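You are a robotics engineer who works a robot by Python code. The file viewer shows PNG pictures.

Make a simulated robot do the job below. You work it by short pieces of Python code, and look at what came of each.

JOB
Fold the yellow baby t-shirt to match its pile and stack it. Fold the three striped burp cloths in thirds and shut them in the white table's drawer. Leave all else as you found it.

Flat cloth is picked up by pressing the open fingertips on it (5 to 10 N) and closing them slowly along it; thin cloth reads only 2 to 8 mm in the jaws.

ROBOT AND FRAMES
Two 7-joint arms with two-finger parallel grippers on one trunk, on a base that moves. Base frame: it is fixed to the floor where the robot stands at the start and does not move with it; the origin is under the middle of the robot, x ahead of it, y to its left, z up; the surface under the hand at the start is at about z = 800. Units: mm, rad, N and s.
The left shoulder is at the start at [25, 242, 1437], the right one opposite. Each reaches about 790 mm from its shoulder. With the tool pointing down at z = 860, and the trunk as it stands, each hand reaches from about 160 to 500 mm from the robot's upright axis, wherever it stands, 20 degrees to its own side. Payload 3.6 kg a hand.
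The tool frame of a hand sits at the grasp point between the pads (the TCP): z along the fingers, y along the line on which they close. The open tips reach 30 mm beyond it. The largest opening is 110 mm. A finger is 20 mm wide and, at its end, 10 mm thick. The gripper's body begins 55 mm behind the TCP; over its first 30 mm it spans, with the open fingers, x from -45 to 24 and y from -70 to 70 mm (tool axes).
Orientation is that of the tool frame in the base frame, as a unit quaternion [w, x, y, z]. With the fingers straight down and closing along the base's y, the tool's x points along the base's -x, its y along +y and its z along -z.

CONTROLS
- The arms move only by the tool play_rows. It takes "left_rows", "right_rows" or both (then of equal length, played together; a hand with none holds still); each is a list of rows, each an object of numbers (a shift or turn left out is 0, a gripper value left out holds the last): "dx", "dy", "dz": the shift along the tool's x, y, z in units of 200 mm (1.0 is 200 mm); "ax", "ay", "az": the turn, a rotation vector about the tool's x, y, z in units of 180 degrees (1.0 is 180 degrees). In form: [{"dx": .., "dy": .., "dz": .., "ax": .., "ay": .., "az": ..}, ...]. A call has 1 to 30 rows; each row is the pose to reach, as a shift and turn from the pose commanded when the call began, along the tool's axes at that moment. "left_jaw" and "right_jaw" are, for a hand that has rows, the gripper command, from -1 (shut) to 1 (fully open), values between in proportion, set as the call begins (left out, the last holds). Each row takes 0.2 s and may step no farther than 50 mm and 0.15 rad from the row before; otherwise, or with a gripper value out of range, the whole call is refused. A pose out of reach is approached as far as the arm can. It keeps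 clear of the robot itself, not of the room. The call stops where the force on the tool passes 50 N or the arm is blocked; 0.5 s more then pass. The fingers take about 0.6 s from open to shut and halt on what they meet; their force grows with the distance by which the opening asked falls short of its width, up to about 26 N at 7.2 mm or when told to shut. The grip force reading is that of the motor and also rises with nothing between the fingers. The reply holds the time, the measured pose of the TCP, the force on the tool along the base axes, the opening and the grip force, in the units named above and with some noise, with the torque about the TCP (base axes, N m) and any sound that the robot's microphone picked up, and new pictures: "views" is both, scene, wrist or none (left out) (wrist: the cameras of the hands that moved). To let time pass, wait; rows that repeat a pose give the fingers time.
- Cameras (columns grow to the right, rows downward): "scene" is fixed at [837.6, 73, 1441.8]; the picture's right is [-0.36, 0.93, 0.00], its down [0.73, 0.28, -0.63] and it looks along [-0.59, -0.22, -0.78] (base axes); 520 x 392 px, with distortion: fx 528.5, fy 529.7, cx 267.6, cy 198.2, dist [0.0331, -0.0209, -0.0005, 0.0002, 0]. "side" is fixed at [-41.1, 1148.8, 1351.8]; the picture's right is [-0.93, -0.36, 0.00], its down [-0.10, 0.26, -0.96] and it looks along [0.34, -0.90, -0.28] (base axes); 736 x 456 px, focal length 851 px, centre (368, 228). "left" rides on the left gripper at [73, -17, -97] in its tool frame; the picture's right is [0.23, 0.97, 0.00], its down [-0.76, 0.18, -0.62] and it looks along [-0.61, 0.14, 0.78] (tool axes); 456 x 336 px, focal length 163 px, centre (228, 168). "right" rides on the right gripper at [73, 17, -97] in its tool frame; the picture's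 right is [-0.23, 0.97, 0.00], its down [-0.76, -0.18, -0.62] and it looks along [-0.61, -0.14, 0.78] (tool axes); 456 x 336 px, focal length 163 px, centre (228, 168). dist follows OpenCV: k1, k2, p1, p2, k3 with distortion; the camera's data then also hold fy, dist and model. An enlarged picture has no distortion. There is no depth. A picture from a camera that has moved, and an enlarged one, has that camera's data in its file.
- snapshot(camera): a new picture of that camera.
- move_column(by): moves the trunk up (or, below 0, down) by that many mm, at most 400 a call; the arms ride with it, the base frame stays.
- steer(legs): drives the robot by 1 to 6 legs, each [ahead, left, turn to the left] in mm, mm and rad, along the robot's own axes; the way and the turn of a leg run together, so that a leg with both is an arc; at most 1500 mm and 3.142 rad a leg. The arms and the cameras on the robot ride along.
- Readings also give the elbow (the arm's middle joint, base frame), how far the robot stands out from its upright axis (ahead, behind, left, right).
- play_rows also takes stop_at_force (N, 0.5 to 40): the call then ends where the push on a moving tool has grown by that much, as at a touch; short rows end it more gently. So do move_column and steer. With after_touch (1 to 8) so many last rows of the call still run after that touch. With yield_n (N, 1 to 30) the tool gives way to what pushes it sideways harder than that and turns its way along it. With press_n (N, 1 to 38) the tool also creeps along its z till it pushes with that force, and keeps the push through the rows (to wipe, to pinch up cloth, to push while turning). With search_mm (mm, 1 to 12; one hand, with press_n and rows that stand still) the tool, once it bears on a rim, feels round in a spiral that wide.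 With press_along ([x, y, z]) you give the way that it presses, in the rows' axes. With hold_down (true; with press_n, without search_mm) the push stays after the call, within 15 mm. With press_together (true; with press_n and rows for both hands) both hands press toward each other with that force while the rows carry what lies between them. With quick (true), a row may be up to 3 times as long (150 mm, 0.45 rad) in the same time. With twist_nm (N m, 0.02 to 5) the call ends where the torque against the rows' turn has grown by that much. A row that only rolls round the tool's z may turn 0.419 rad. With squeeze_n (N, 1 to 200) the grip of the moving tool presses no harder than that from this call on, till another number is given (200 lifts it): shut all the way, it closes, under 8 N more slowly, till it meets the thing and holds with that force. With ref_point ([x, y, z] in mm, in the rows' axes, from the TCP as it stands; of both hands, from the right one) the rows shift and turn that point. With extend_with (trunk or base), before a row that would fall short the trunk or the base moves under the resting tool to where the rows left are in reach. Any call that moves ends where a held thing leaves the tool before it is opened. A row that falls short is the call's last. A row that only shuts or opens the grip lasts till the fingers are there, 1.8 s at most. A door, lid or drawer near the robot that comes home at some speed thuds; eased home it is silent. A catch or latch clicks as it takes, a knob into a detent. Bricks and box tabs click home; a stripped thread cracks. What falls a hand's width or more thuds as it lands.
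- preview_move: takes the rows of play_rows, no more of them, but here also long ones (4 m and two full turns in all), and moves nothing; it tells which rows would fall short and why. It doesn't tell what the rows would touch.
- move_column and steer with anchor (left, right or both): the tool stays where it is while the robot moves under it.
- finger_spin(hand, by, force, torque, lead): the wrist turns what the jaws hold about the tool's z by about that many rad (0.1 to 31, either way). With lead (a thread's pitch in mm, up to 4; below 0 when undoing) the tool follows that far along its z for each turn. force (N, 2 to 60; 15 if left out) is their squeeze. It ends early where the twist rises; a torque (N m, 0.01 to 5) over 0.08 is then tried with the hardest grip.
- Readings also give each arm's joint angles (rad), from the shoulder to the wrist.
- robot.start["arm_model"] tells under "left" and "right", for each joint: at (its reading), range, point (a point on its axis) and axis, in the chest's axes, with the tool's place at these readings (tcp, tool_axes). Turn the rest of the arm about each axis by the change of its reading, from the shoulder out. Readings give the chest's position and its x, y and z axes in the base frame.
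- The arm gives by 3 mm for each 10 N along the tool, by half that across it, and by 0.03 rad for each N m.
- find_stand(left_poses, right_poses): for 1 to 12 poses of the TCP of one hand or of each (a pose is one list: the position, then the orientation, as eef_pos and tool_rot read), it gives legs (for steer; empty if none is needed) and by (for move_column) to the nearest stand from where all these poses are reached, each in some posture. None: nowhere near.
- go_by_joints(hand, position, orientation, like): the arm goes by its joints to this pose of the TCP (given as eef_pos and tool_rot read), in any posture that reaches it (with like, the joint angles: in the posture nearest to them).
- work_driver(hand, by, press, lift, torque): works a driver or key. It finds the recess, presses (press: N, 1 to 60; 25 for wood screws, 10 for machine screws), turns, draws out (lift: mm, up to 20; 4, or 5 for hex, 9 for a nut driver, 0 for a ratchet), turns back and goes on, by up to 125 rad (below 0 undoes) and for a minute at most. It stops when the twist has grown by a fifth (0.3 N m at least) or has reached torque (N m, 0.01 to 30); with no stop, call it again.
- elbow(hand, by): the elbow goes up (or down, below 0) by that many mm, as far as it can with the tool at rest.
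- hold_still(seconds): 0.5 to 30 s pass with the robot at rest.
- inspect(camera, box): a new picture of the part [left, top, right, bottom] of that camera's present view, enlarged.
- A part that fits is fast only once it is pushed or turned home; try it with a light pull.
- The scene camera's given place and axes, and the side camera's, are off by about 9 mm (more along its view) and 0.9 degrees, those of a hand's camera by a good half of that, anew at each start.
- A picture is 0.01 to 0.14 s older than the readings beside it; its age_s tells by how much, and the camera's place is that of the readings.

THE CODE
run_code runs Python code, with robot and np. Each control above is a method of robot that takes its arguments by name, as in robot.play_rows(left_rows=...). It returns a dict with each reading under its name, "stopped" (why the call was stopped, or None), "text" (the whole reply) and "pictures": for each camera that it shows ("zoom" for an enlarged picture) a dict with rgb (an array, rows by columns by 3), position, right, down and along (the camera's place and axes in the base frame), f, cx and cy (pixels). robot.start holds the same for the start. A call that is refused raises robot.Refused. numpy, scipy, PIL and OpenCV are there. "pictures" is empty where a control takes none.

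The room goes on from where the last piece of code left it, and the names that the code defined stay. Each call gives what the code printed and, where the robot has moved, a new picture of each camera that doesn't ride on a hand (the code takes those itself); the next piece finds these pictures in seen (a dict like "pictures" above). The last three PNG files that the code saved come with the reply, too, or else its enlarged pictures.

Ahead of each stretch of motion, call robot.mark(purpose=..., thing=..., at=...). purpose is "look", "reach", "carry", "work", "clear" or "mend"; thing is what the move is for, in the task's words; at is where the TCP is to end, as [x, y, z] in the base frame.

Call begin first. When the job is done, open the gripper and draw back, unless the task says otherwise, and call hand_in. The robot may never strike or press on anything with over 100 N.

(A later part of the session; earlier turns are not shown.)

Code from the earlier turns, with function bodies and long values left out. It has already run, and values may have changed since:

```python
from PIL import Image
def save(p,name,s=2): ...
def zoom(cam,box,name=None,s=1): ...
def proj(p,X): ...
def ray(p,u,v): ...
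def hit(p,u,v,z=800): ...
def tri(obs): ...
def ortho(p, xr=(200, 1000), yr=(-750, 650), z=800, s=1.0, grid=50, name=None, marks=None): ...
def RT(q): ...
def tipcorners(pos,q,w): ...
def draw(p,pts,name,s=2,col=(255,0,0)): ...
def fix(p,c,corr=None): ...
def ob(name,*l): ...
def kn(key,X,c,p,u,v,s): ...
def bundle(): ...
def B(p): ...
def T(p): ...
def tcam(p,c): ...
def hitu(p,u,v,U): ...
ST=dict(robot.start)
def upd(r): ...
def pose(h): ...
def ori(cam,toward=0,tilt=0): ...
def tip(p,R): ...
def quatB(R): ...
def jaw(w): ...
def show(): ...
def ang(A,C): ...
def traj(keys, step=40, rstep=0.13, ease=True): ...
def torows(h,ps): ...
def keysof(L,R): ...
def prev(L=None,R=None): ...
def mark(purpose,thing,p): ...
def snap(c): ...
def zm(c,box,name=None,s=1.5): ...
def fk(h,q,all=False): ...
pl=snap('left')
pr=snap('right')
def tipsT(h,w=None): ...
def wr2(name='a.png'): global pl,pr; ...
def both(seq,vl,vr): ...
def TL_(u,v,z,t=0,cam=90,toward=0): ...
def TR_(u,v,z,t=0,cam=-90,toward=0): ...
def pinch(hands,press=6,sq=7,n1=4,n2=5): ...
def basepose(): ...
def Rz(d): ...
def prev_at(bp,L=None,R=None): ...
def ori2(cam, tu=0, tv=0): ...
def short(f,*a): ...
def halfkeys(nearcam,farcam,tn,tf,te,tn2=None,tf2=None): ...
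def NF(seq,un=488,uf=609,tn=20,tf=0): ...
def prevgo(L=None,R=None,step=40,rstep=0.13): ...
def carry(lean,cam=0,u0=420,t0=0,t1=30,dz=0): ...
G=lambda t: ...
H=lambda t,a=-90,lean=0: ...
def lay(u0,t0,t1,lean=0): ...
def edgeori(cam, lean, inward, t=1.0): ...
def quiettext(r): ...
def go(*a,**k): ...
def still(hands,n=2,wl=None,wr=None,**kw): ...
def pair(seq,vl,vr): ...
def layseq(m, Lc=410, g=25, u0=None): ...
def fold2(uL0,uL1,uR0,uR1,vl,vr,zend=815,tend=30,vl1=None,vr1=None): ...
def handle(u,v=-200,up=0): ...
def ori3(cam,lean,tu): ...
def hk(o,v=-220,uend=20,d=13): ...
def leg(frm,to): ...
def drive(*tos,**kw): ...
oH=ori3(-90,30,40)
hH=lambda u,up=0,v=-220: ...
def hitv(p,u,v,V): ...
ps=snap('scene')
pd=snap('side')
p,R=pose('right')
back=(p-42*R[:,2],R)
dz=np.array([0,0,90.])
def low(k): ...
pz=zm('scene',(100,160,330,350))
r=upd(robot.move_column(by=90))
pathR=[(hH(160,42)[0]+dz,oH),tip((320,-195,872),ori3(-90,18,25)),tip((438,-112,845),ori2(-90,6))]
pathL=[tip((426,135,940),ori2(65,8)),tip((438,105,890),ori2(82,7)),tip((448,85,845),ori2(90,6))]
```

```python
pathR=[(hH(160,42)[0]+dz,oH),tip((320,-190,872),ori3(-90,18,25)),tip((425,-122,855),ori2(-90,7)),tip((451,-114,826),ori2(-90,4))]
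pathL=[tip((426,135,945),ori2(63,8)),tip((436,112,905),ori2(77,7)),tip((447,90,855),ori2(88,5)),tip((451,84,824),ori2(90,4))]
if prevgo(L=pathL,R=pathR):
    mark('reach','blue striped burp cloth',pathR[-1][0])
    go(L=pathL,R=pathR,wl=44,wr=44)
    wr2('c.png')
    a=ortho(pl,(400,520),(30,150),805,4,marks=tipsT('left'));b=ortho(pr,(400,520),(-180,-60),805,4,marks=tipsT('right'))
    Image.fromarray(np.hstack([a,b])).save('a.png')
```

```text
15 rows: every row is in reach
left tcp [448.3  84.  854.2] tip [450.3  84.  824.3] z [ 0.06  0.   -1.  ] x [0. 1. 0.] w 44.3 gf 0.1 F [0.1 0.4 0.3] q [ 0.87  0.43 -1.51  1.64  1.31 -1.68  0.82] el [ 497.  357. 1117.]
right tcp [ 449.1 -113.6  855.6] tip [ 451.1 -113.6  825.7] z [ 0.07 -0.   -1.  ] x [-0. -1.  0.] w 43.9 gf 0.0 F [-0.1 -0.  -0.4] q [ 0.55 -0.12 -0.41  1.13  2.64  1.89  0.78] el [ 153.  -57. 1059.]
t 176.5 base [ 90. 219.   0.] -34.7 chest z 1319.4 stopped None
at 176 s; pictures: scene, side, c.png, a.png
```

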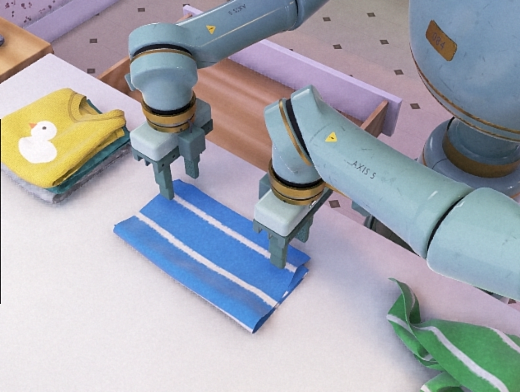

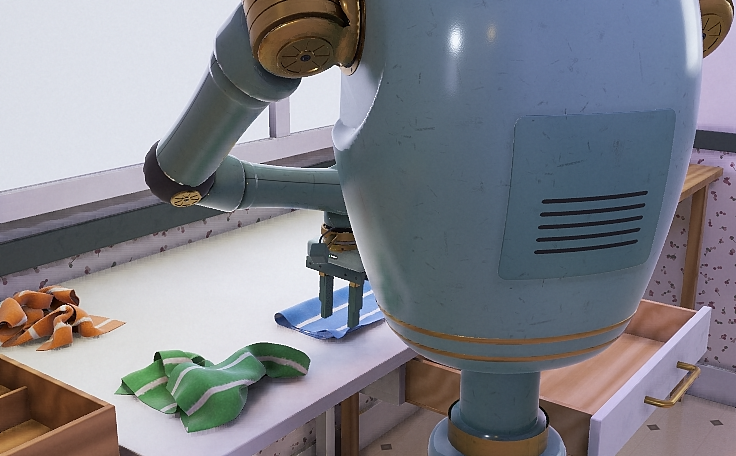

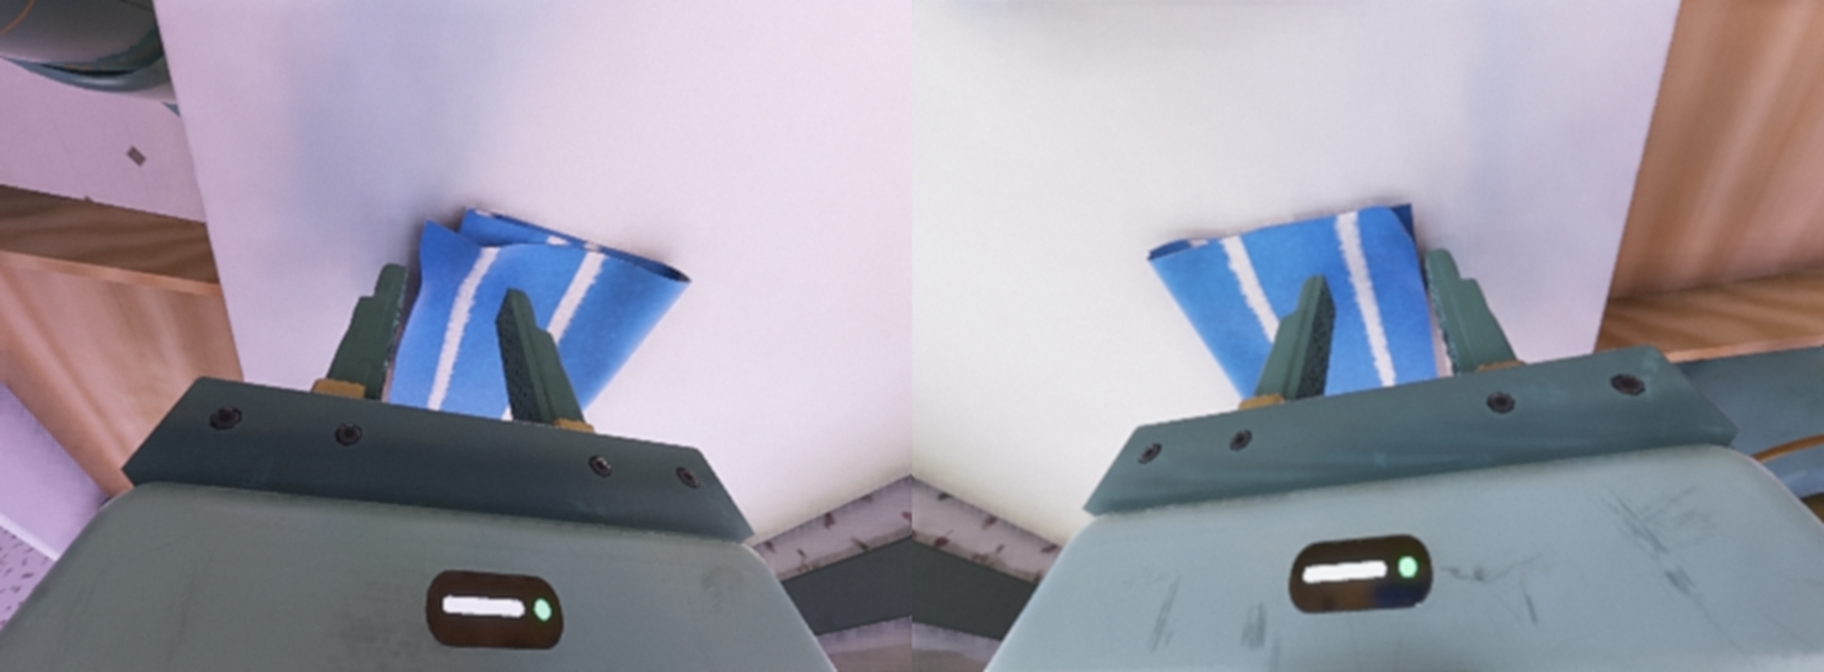

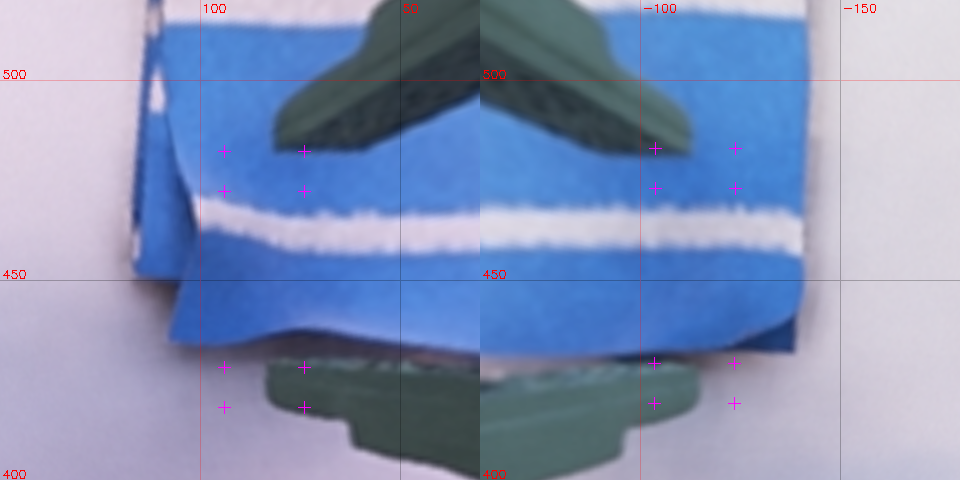

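```python
go(L=[tip((454.5,85,805),ori2(90,4))],R=[tip((451.5,-115,808),ori2(-90,4))],step=20,quiet=True)
pinch(['left','right'],press=6,n1=3,n2=4)
wr2('c.png')
```

```text
left tcp [452.8  84.7 831.3] tip [455.1  84.6 801.4] z [ 0.08 -0.   -1.  ] x [ 0.  1. -0.] w 14.0 gf 5.7 F [ 0.5 -0.3  6.4] q [ 0.84  0.41 -1.51  1.57  1.24 -1.61  0.76] el [ 489.  356. 1108.]
right tcp [ 450.3 -114.6  834.5] tip [ 452.6 -114.5  804.6] z [ 0.08  0.   -1.  ] x [-0. -1. -0.] w 14.4 gf 4.8 F [1.  0.4 6.6] q [ 0.53 -0.18 -0.3   1.04  2.59  1.78  0.76] el [ 158.  -42. 1060.]
t 181.5 base [ 90. 219.   0.] -34.7 chest z 1318.9 stopped None
at 182 s; pictures: scene, side, c.png
```

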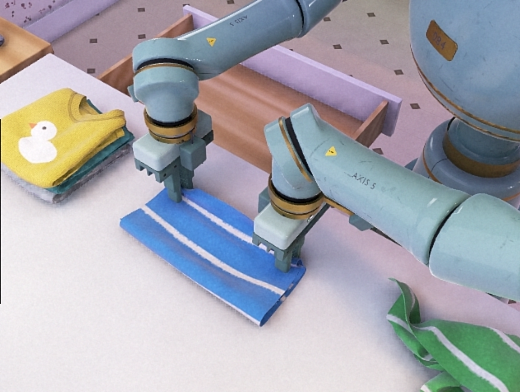

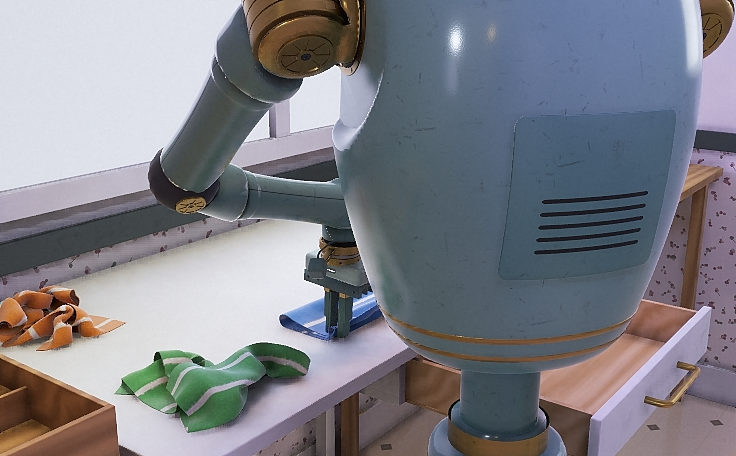

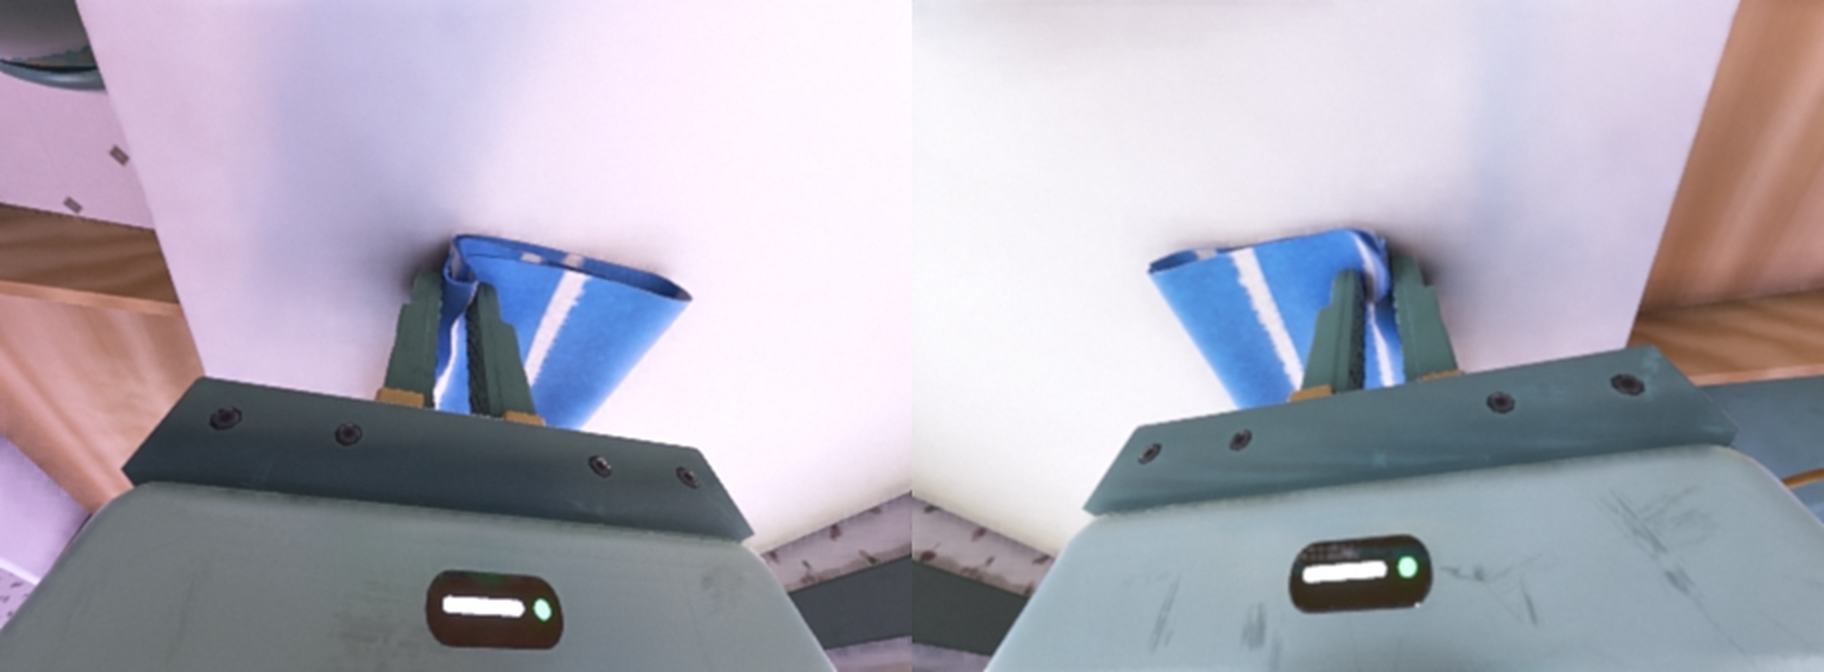

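```python
print({k:v for k,v in ST.items() if 'stand' in k or 'chest' in k or 'robot' in k})
SP=200.
def rel(bp,ahead,lat,z,t,sp=SP):
    # both hands side by side in front of a stand
    Q=Rz(bp[2]);o=np.array([bp[0],bp[1],0.])
    return (tip(o+Q@np.array([ahead,lat+sp/2,z]),Q@ori2(90,t)),tip(o+Q@np.array([ahead,lat-sp/2,z+2]),Q@ori2(-90,t)))
def dr(uc,v,z,t,lean=0,sp=SP):
    # laying in the drawer, facing -v ; t: fingers point forward, lean: fingers point toward +u
    Q=Rz(-90)
    return (tip((uc+sp/2,v,z),Q@ori3(90,lean,t)),tip((uc-sp/2,v,z+2),Q@ori2(-90,t)))
def unz(ps): return [p[0] for p in ps],[p[1] for p in ps]
def up(k,d): return [(a+[0,0,d],b) for a,b in k]
bD=(116,195,-90)
for dzz in(0,45,91):
  for t in(20,30,40):
    L,R=unz([rel(bD,430,70,1000-dzz,12),dr(184,-380,850,t,5),dr(184,-420,775,t,10),dr(184,-385,745,t,12),dr(184,-335,705,t,12)])
    print(dzz,t,short(prev_at,bD,up(L,dzz),up(R,dzz)))
```

```text
{'robot x, y, heading': [145.4, 187.5, -0.875], 'stands out': [540.0, 300.0, 410.0, 300.0], 'chest position': [158.0, 173.1, 1318.9], 'chest axes': [[0.6412, -0.7654, -0.0548], [0.7666, 0.6422, -0.0001], [0.0353, -0.042, 0.9985]]}
0 20 left hand would fall short: row 3, 4 (row 3: the arm is stretched; short by 16.0 mm and 0.017 rad | right hand would fall short: row 3, 4, 5 (row 3: the arm is stretched; short by 43.0 mm and 0.0 rad; the last pose is in reach with the trunk moved by -100.0 mm
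0 30 right hand would fall short: row 3, 4, 5 (row 3: the arm is stretched; short by 21.0 mm and 0.0 rad; the last pose is in reach with the trunk moved by -100.0 mm
0 40 right hand would fall short: row 3, 4, 5 (row 3: the arm is stretched; short by 8.0 mm and 0.0 rad
45 20 right hand would fall short: row 3 (row 3: the arm is stretched; short by 17.0 mm and 0.0 rad
45 30 every row is in reach
45 40 every row is in reach
91 20 every row is in reach
91 30 every row is in reach
91 40 every row is in reach
at 182 s; pictures: scene, side
```

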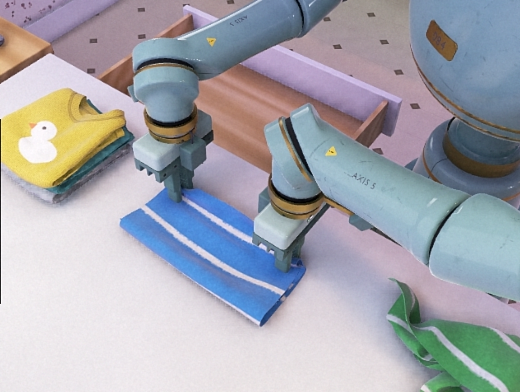

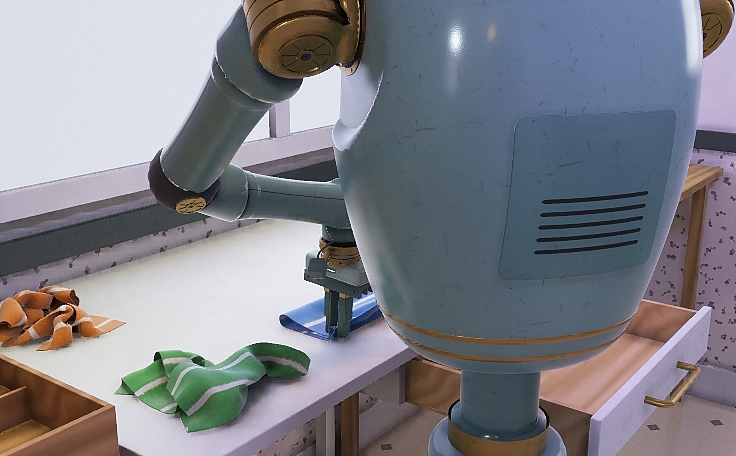

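```python
def pr2(c,az,z,t,sp=SP):
    Q=Rz(az);o=np.array([c[0],c[1],0.])
    return (tip(o+Q@np.array([0,sp/2,z]),Q@ori2(90,t)),tip(o+Q@np.array([0,-sp/2,z+2]),Q@ori2(-90,t)))
bp=basepose()
L,R=unz([pr2((460,-15),0,835,4),pr2((480,-12),-2,895,6),pr2((487,8),-17,945,10),rel(bp,435,66,975,14)])
if prevgo(L,R):
    mark('carry','blue striped burp cloth',dr(180,-335,705,25)[1][0])
    go(L,R,wl=0,wr=0,step=[20,30,35,35],squeeze_n=200)
    wr2('c.png')
```

```text
8 rows: every row is in reach
left tcp [ 537.9  113.1 1001.7] tip [543.8 108.9 972.6] z [ 0.2  -0.14 -0.97] x [ 0.57  0.82 -0.01] w 10.1 gf 25.7 F [-0.2 -0.1  0. ] q [ 1.1   0.73 -1.38  1.99  1.48 -1.8   0.22] el [ 547.  425. 1197.]
right tcp [ 422.7  -52.5 1003.8] tip [428.5 -56.6 974.7] z [ 0.19 -0.14 -0.97] x [-0.57 -0.82  0.  ] w 7.2 gf 6.4 F [ 0.1  0.4 -0.5] q [ 0.48 -0.09 -0.62  1.79  2.08  2.65  1.11] el [ 134.  -51. 1047.]
t 184.1 base [ 90. 219.   0.] -34.7 chest z 1319.2 stopped None
at 184 s; pictures: scene, side, c.png
```

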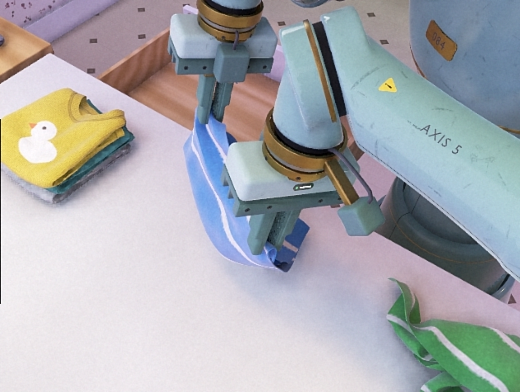

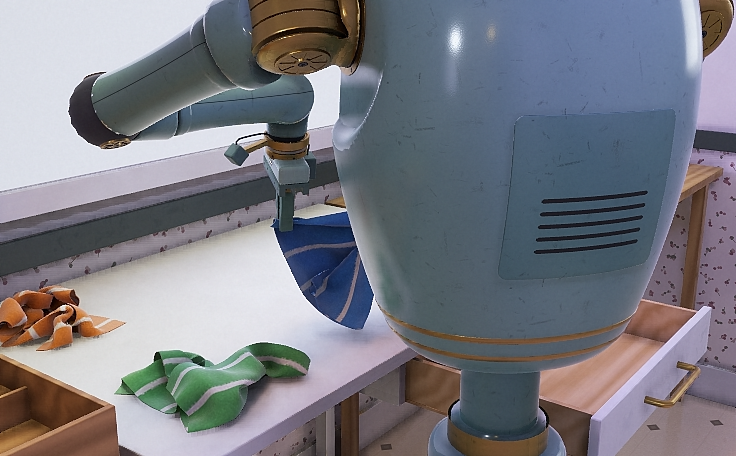

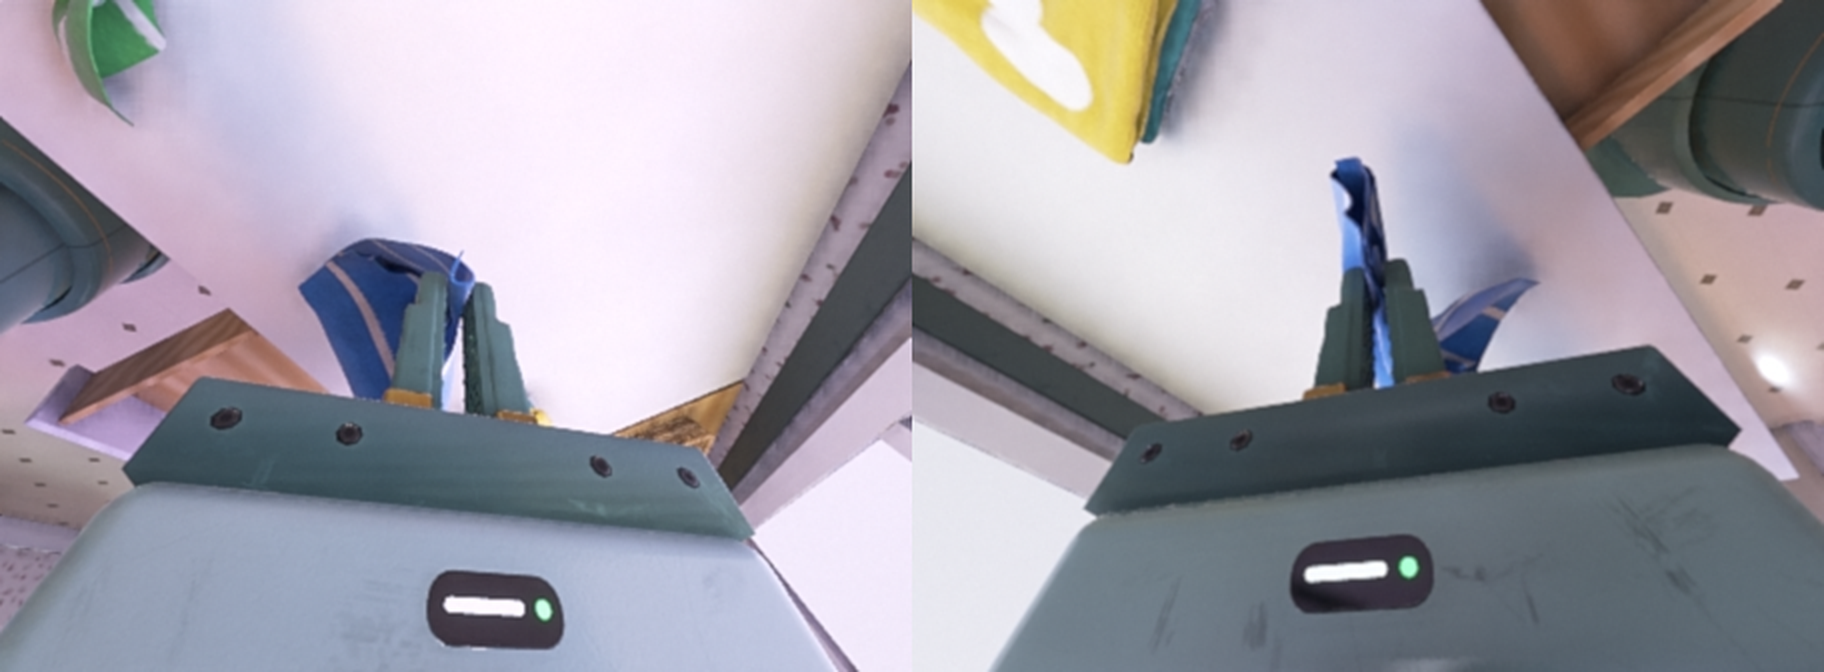

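```python
zm('side',(255,185,395,345),'a.png',1.5)
zm('scene',(160,90,330,290),'b.png',1.5)
a=zm('left',(130,100,270,220));b=zm('right',(180,60,330,210))
im=Image.new('RGB',(1400,700));im.paste(Image.fromarray(a['rgb']).resize((700,600)),(0,0));im.paste(Image.fromarray(b['rgb']).resize((700,700)),(700,0));im.save('c.png')
```

```text
at 186 s; pictures: a.png, b.png, c.png
```

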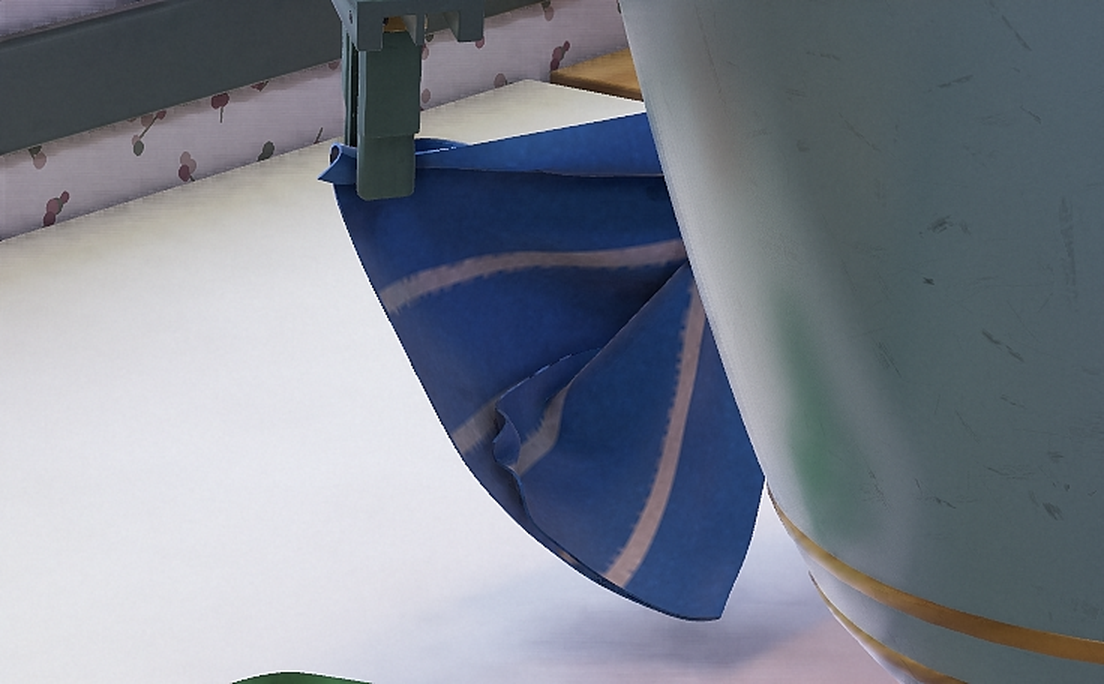

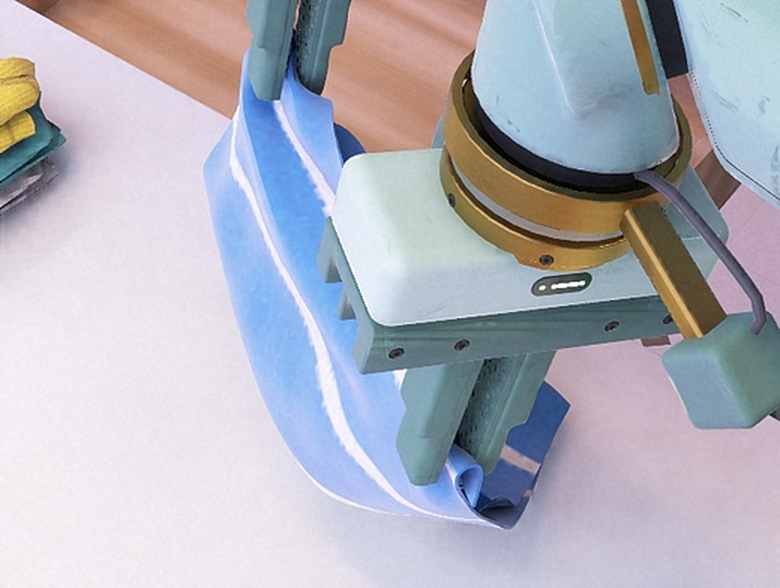

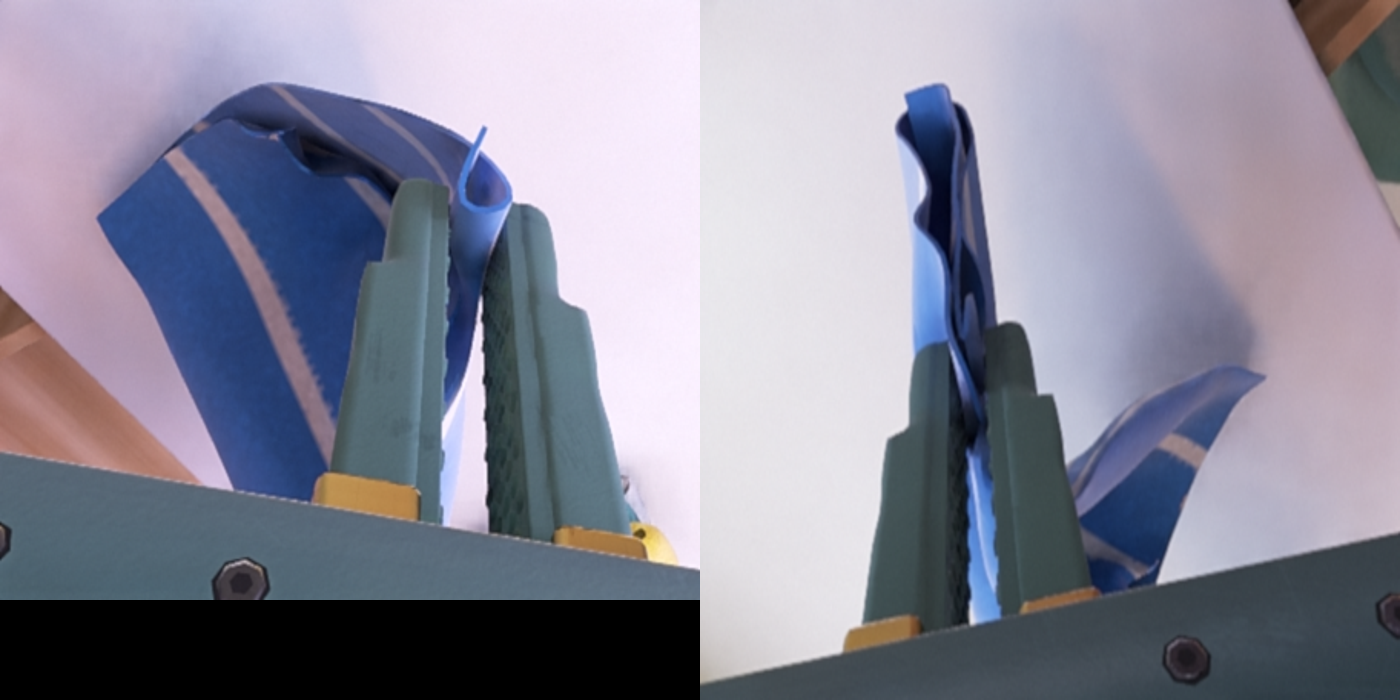

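```python
zs=zm('side',(255,185,395,345));zc=zm('scene',(160,90,330,290))
print(a['rgb'].shape,b['rgb'].shape,zs['rgb'].shape,zc['rgb'].shape)
sa=lambda x,y:(a,x*a['rgb'].shape[1]/700,y*a['rgb'].shape[0]/600)
sb=lambda x,y:(b,(x-700)*b['rgb'].shape[1]/700,y*b['rgb'].shape[0]/700)
ss=lambda x,y:(zs,x/1.5,y/1.5);sc=lambda x,y:(zc,x/1.5,y/1.5)
print('NL',tri([sa(98,216),sb(1265,376),ss(720,617),sc(568,403)]))
print('stripe mid',tri([sa(170,155),ss(615,582)]))
print('stripe2',tri([sa(275,85),ss(458,447)]))
print('inner corner',tri([sa(305,170),ss(497,405)]))
print('FR',tri([sb(900,125),sc(205,165)]))
show()
```

```text
(336, 456, 3) (336, 456, 3) (456, 736, 3) (392, 520, 3)
NL (array([405.02,  80.82, 822.19]), [1.4144914229819965, 0.8476913036513508, 0.7506970462126528, 1.1123778325273053])
stripe mid (array([447.39,  89.66, 828.12]), [0.4825130252867393, 0.482513025286626])
stripe2 (array([505.05, 111.73, 875.61]), [0.1999601536234712, 0.19996015362345934])
inner corner (array([502.99,  91.1 , 886.95]), [0.26132373015781574, 0.26132373015807736])
FR (array([ 439.53, -104.93,  902.05]), [0.5647844522938272, 0.5647844522936768])
left tcp [ 537.9  113.1 1001.7] tip [543.8 108.9 972.6] z [ 0.2  -0.14 -0.97] x [ 0.57  0.82 -0.01] w 10.1 gf 25.7 F [-0.2 -0.1  0. ] q [ 1.1   0.73 -1.38  1.99  1.48 -1.8   0.22] el [ 547.  425. 1197.]
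right tcp [ 422.7  -52.5 1003.8] tip [428.5 -56.6 974.7] z [ 0.19 -0.14 -0.97] x [-0.57 -0.82  0.  ] w 7.2 gf 6.4 F [ 0.1  0.4 -0.5] q [ 0.48 -0.09 -0.62  1.79  2.08  2.65  1.11] el [ 134.  -51. 1047.]
t 184.1 base [ 90. 219.   0.] -34.7 chest z 1319.2 stopped None
at 186 s; pictures: 479_zoom.png, 480_zoom.png
```

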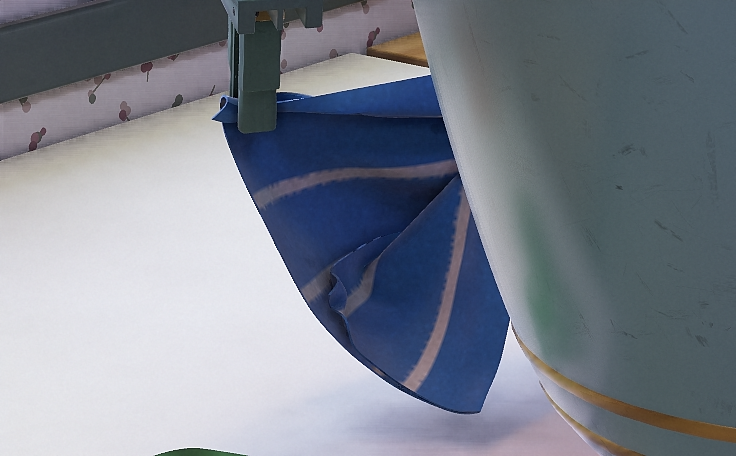

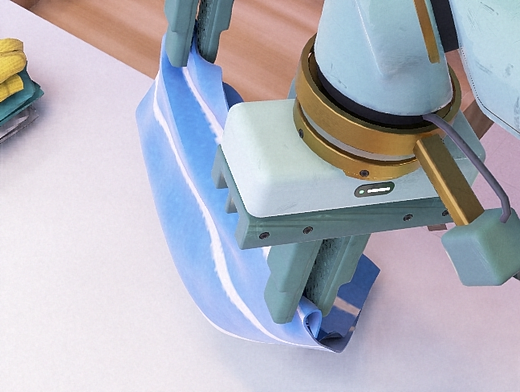

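```python
def hd(h,u,v,z,az,t): return tip((u,v,z+(2 if h=='R' else 0)),Rz(az)@ori2(90 if h=='L' else -90,t))
L=[hd('L',566,104,958,-27,16),hd('L',563,84,922,-18,20),hd('L',545,66,895,-14,22)]
R=[hd('R',474,-72,952,-24,22),hd('R',500,-104,900,-12,30),hd('R',484,-122,852,-5,30)]
for l,r_ in zip(L,R):print(np.linalg.norm((l[0]+30*l[1][:,2])-(r_[0]+30*r_[1][:,2])))
if prevgo(L,R):
    mark('mend','blue striped burp cloth',hd('R',458,-136,810,0,20)[0])
    go(L,R,wl=0,wr=0,step=20,squeeze_n=200)
    wr2('c.png');zm('side',(255,225,395,345),'a.png',1.3);zm('scene',(90,130,330,340),'b.png',1.8)
```

```text
198.63534428696218
199.28120834639677
201.85638459062918
7 rows: every row is in reach
left tcp [533.7  68.6 922.5] tip [544.5  66.  894.6] z [ 0.36 -0.08 -0.93] x [0.24 0.97 0.01] w 10.1 gf 26.2 F [ 0.1 -0.5  0.1] q [ 0.97  0.49 -1.46  1.74  1.16 -1.8   0.63] el [ 519.  366. 1146.]
right tcp [ 468.8 -120.7  879.5] tip [ 483.7 -121.8  853.5] z [ 0.5  -0.04 -0.87] x [-0.08 -1.   -0.  ] w 7.2 gf 5.8 F [ 0.   0.6 -0.3] q [ 0.32 -0.11 -0.28  1.45  2.81  1.45  0.92] el [  99.  -27. 1027.]
t 188.9 base [ 90. 219.   0.] -34.7 chest z 1319.1 stopped None
at 189 s; pictures: scene, side, c.png, a.png, b.png
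```

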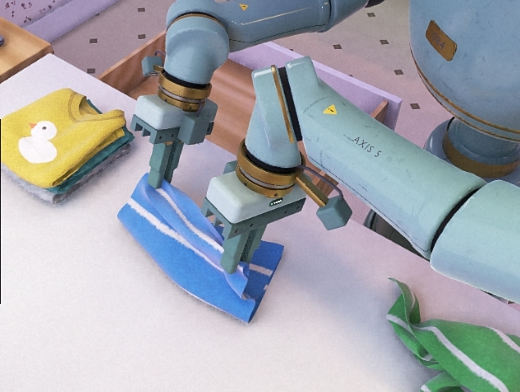

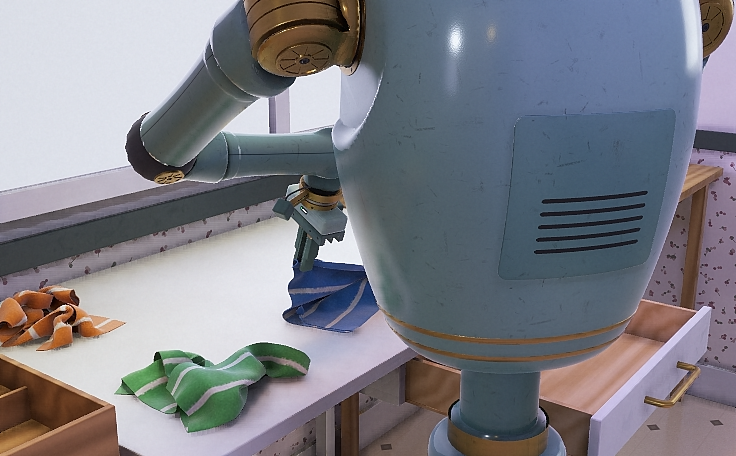

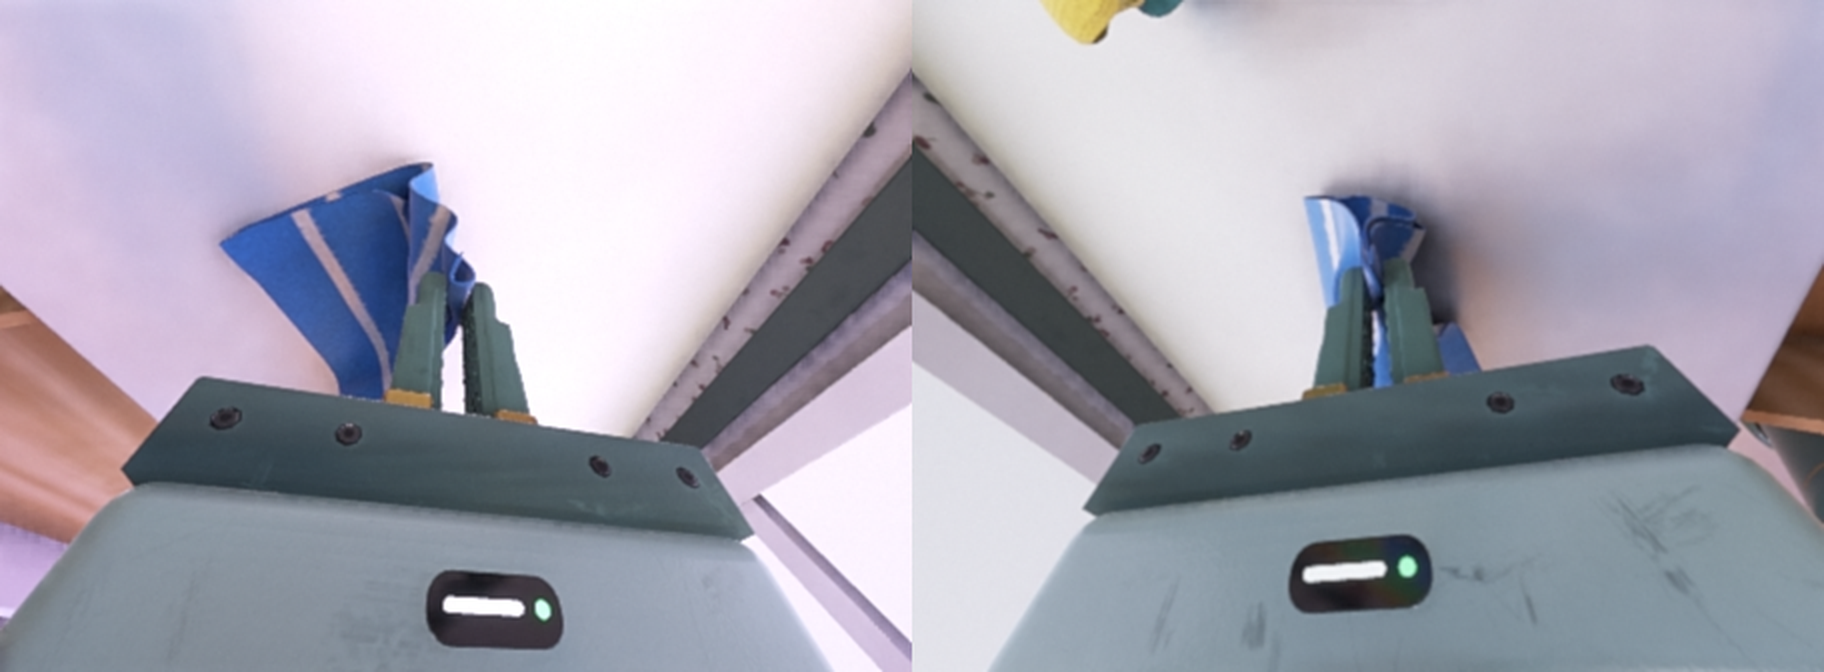

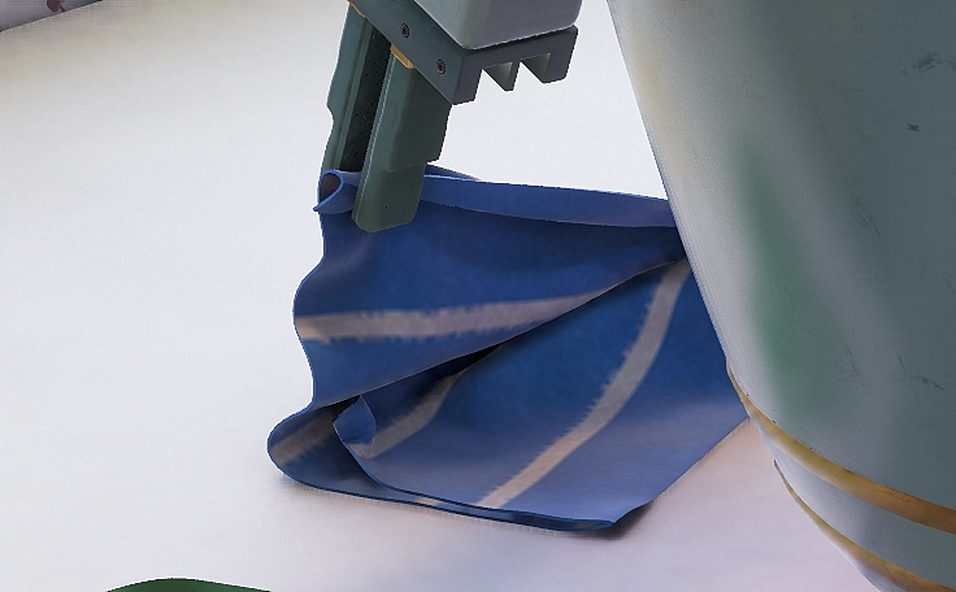

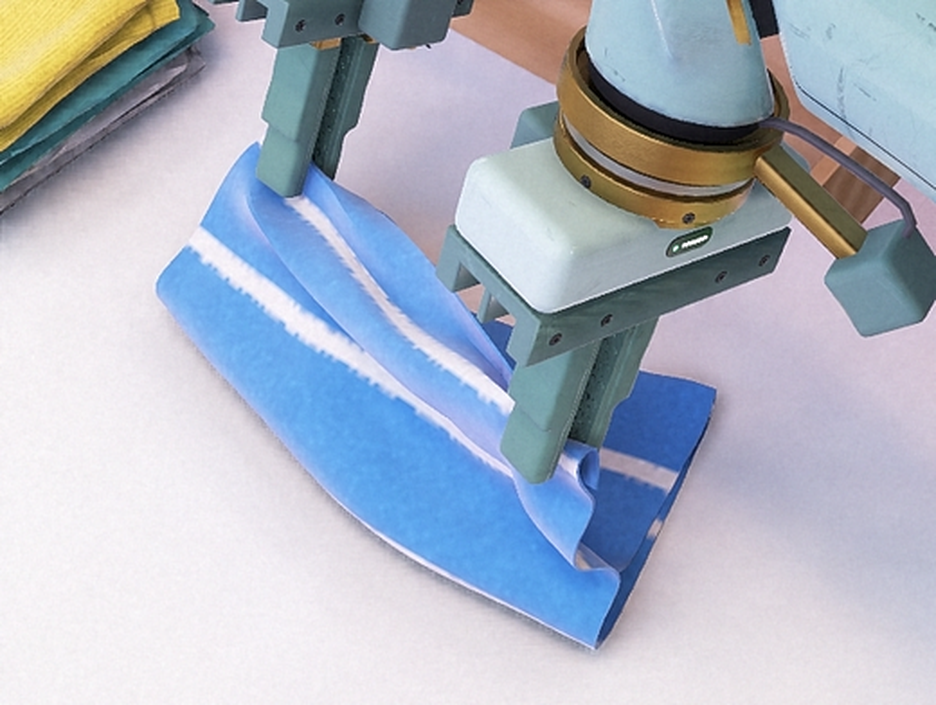

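```python
zs=zm('side',(255,225,395,345));zc=zm('scene',(90,130,330,340))
ss=lambda x,y:(zs,x/1.3,y/1.3);sc=lambda x,y:(zc,x/1.8,y/1.8)
wl_=lambda x,y:(pl,x/2,y/2);wr_=lambda x,y:(pr,(x-912)/2,y/2)
print('NL',tri([wl_(220,243),ss(612,527),sc(717,390)]))
print('FL',tri([wl_(433,165),ss(270,450),sc(598,648)]))
print('FR',tri([wr_(1305,198),sc(157,290)]))
print('inner',tri([wl_(385,192),ss(335,425)]))
ortho(zc,(380,620),(-190,160),803,3,name='a.png')
```

```text
NL (array([439.49,  67.46, 804.89]), [1.774519258043944, 0.9586157207877549, 1.7131071308972181])
FL (array([562.77,  98.25, 812.16]), [2.773250531944992, 0.8511725507264097, 2.201791055183399])
FR (array([ 543.29, -153.77,  814.75]), [1.2162561974480848, 1.2162561974481252])
inner (array([534.53,  91.78, 825.82]), [3.5752041193148343, 3.5752041193147908])
at 189 s; pictures: a.png
```

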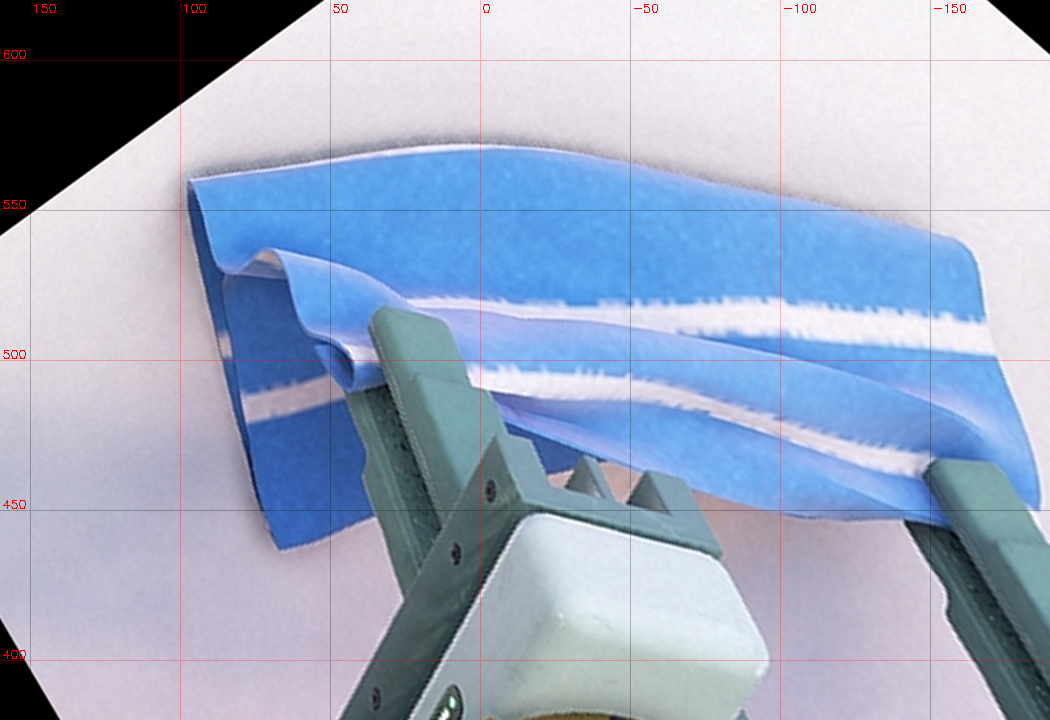

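```python
L=[hd('L',517,56,868,-10,25),hd('L',492,50,838,-8,28),hd('L',478,47,817,-7,30)]
R=[hd('R',471,-134,833,-3,28),hd('R',459,-145,817,-3,24),hd('R',453,-150,810,-3,20)]
if prevgo(L,R):
    go(L,R,step=18)
    wr2('c.png');zm('side',(255,245,395,355),'b.png',1.3);zc=zm('scene',(90,130,330,340));ortho(zc,(380,620),(-210,140),805,3,name='a.png')
```

```text
4 rows: every row is in reach
left tcp [462.5  49.  842.7] tip [477.4  47.1 816.8] z [ 0.5  -0.06 -0.86] x [ 0.12  0.99 -0.  ] w 10.1 gf 25.8 F [0.5 0.1 0.5] q [ 0.8   0.26 -1.58  1.55  0.84 -1.85  0.95] el [ 462.  322. 1090.]
right tcp [ 442.4 -149.4  840.6] tip [ 452.7 -150.   812.4] z [ 0.34 -0.02 -0.94] x [-0.05 -1.    0.  ] w 7.2 gf 6.5 F [-0.3  0.  -0.3] q [ 0.36 -0.13 -0.16  1.3   2.74  1.54  0.75] el [ 110.  -32. 1032.]
t 191.0 base [ 90. 219.   0.] -34.7 chest z 1318.7 stopped None
at 191 s; pictures: scene, side, c.png, b.png, a.png
```

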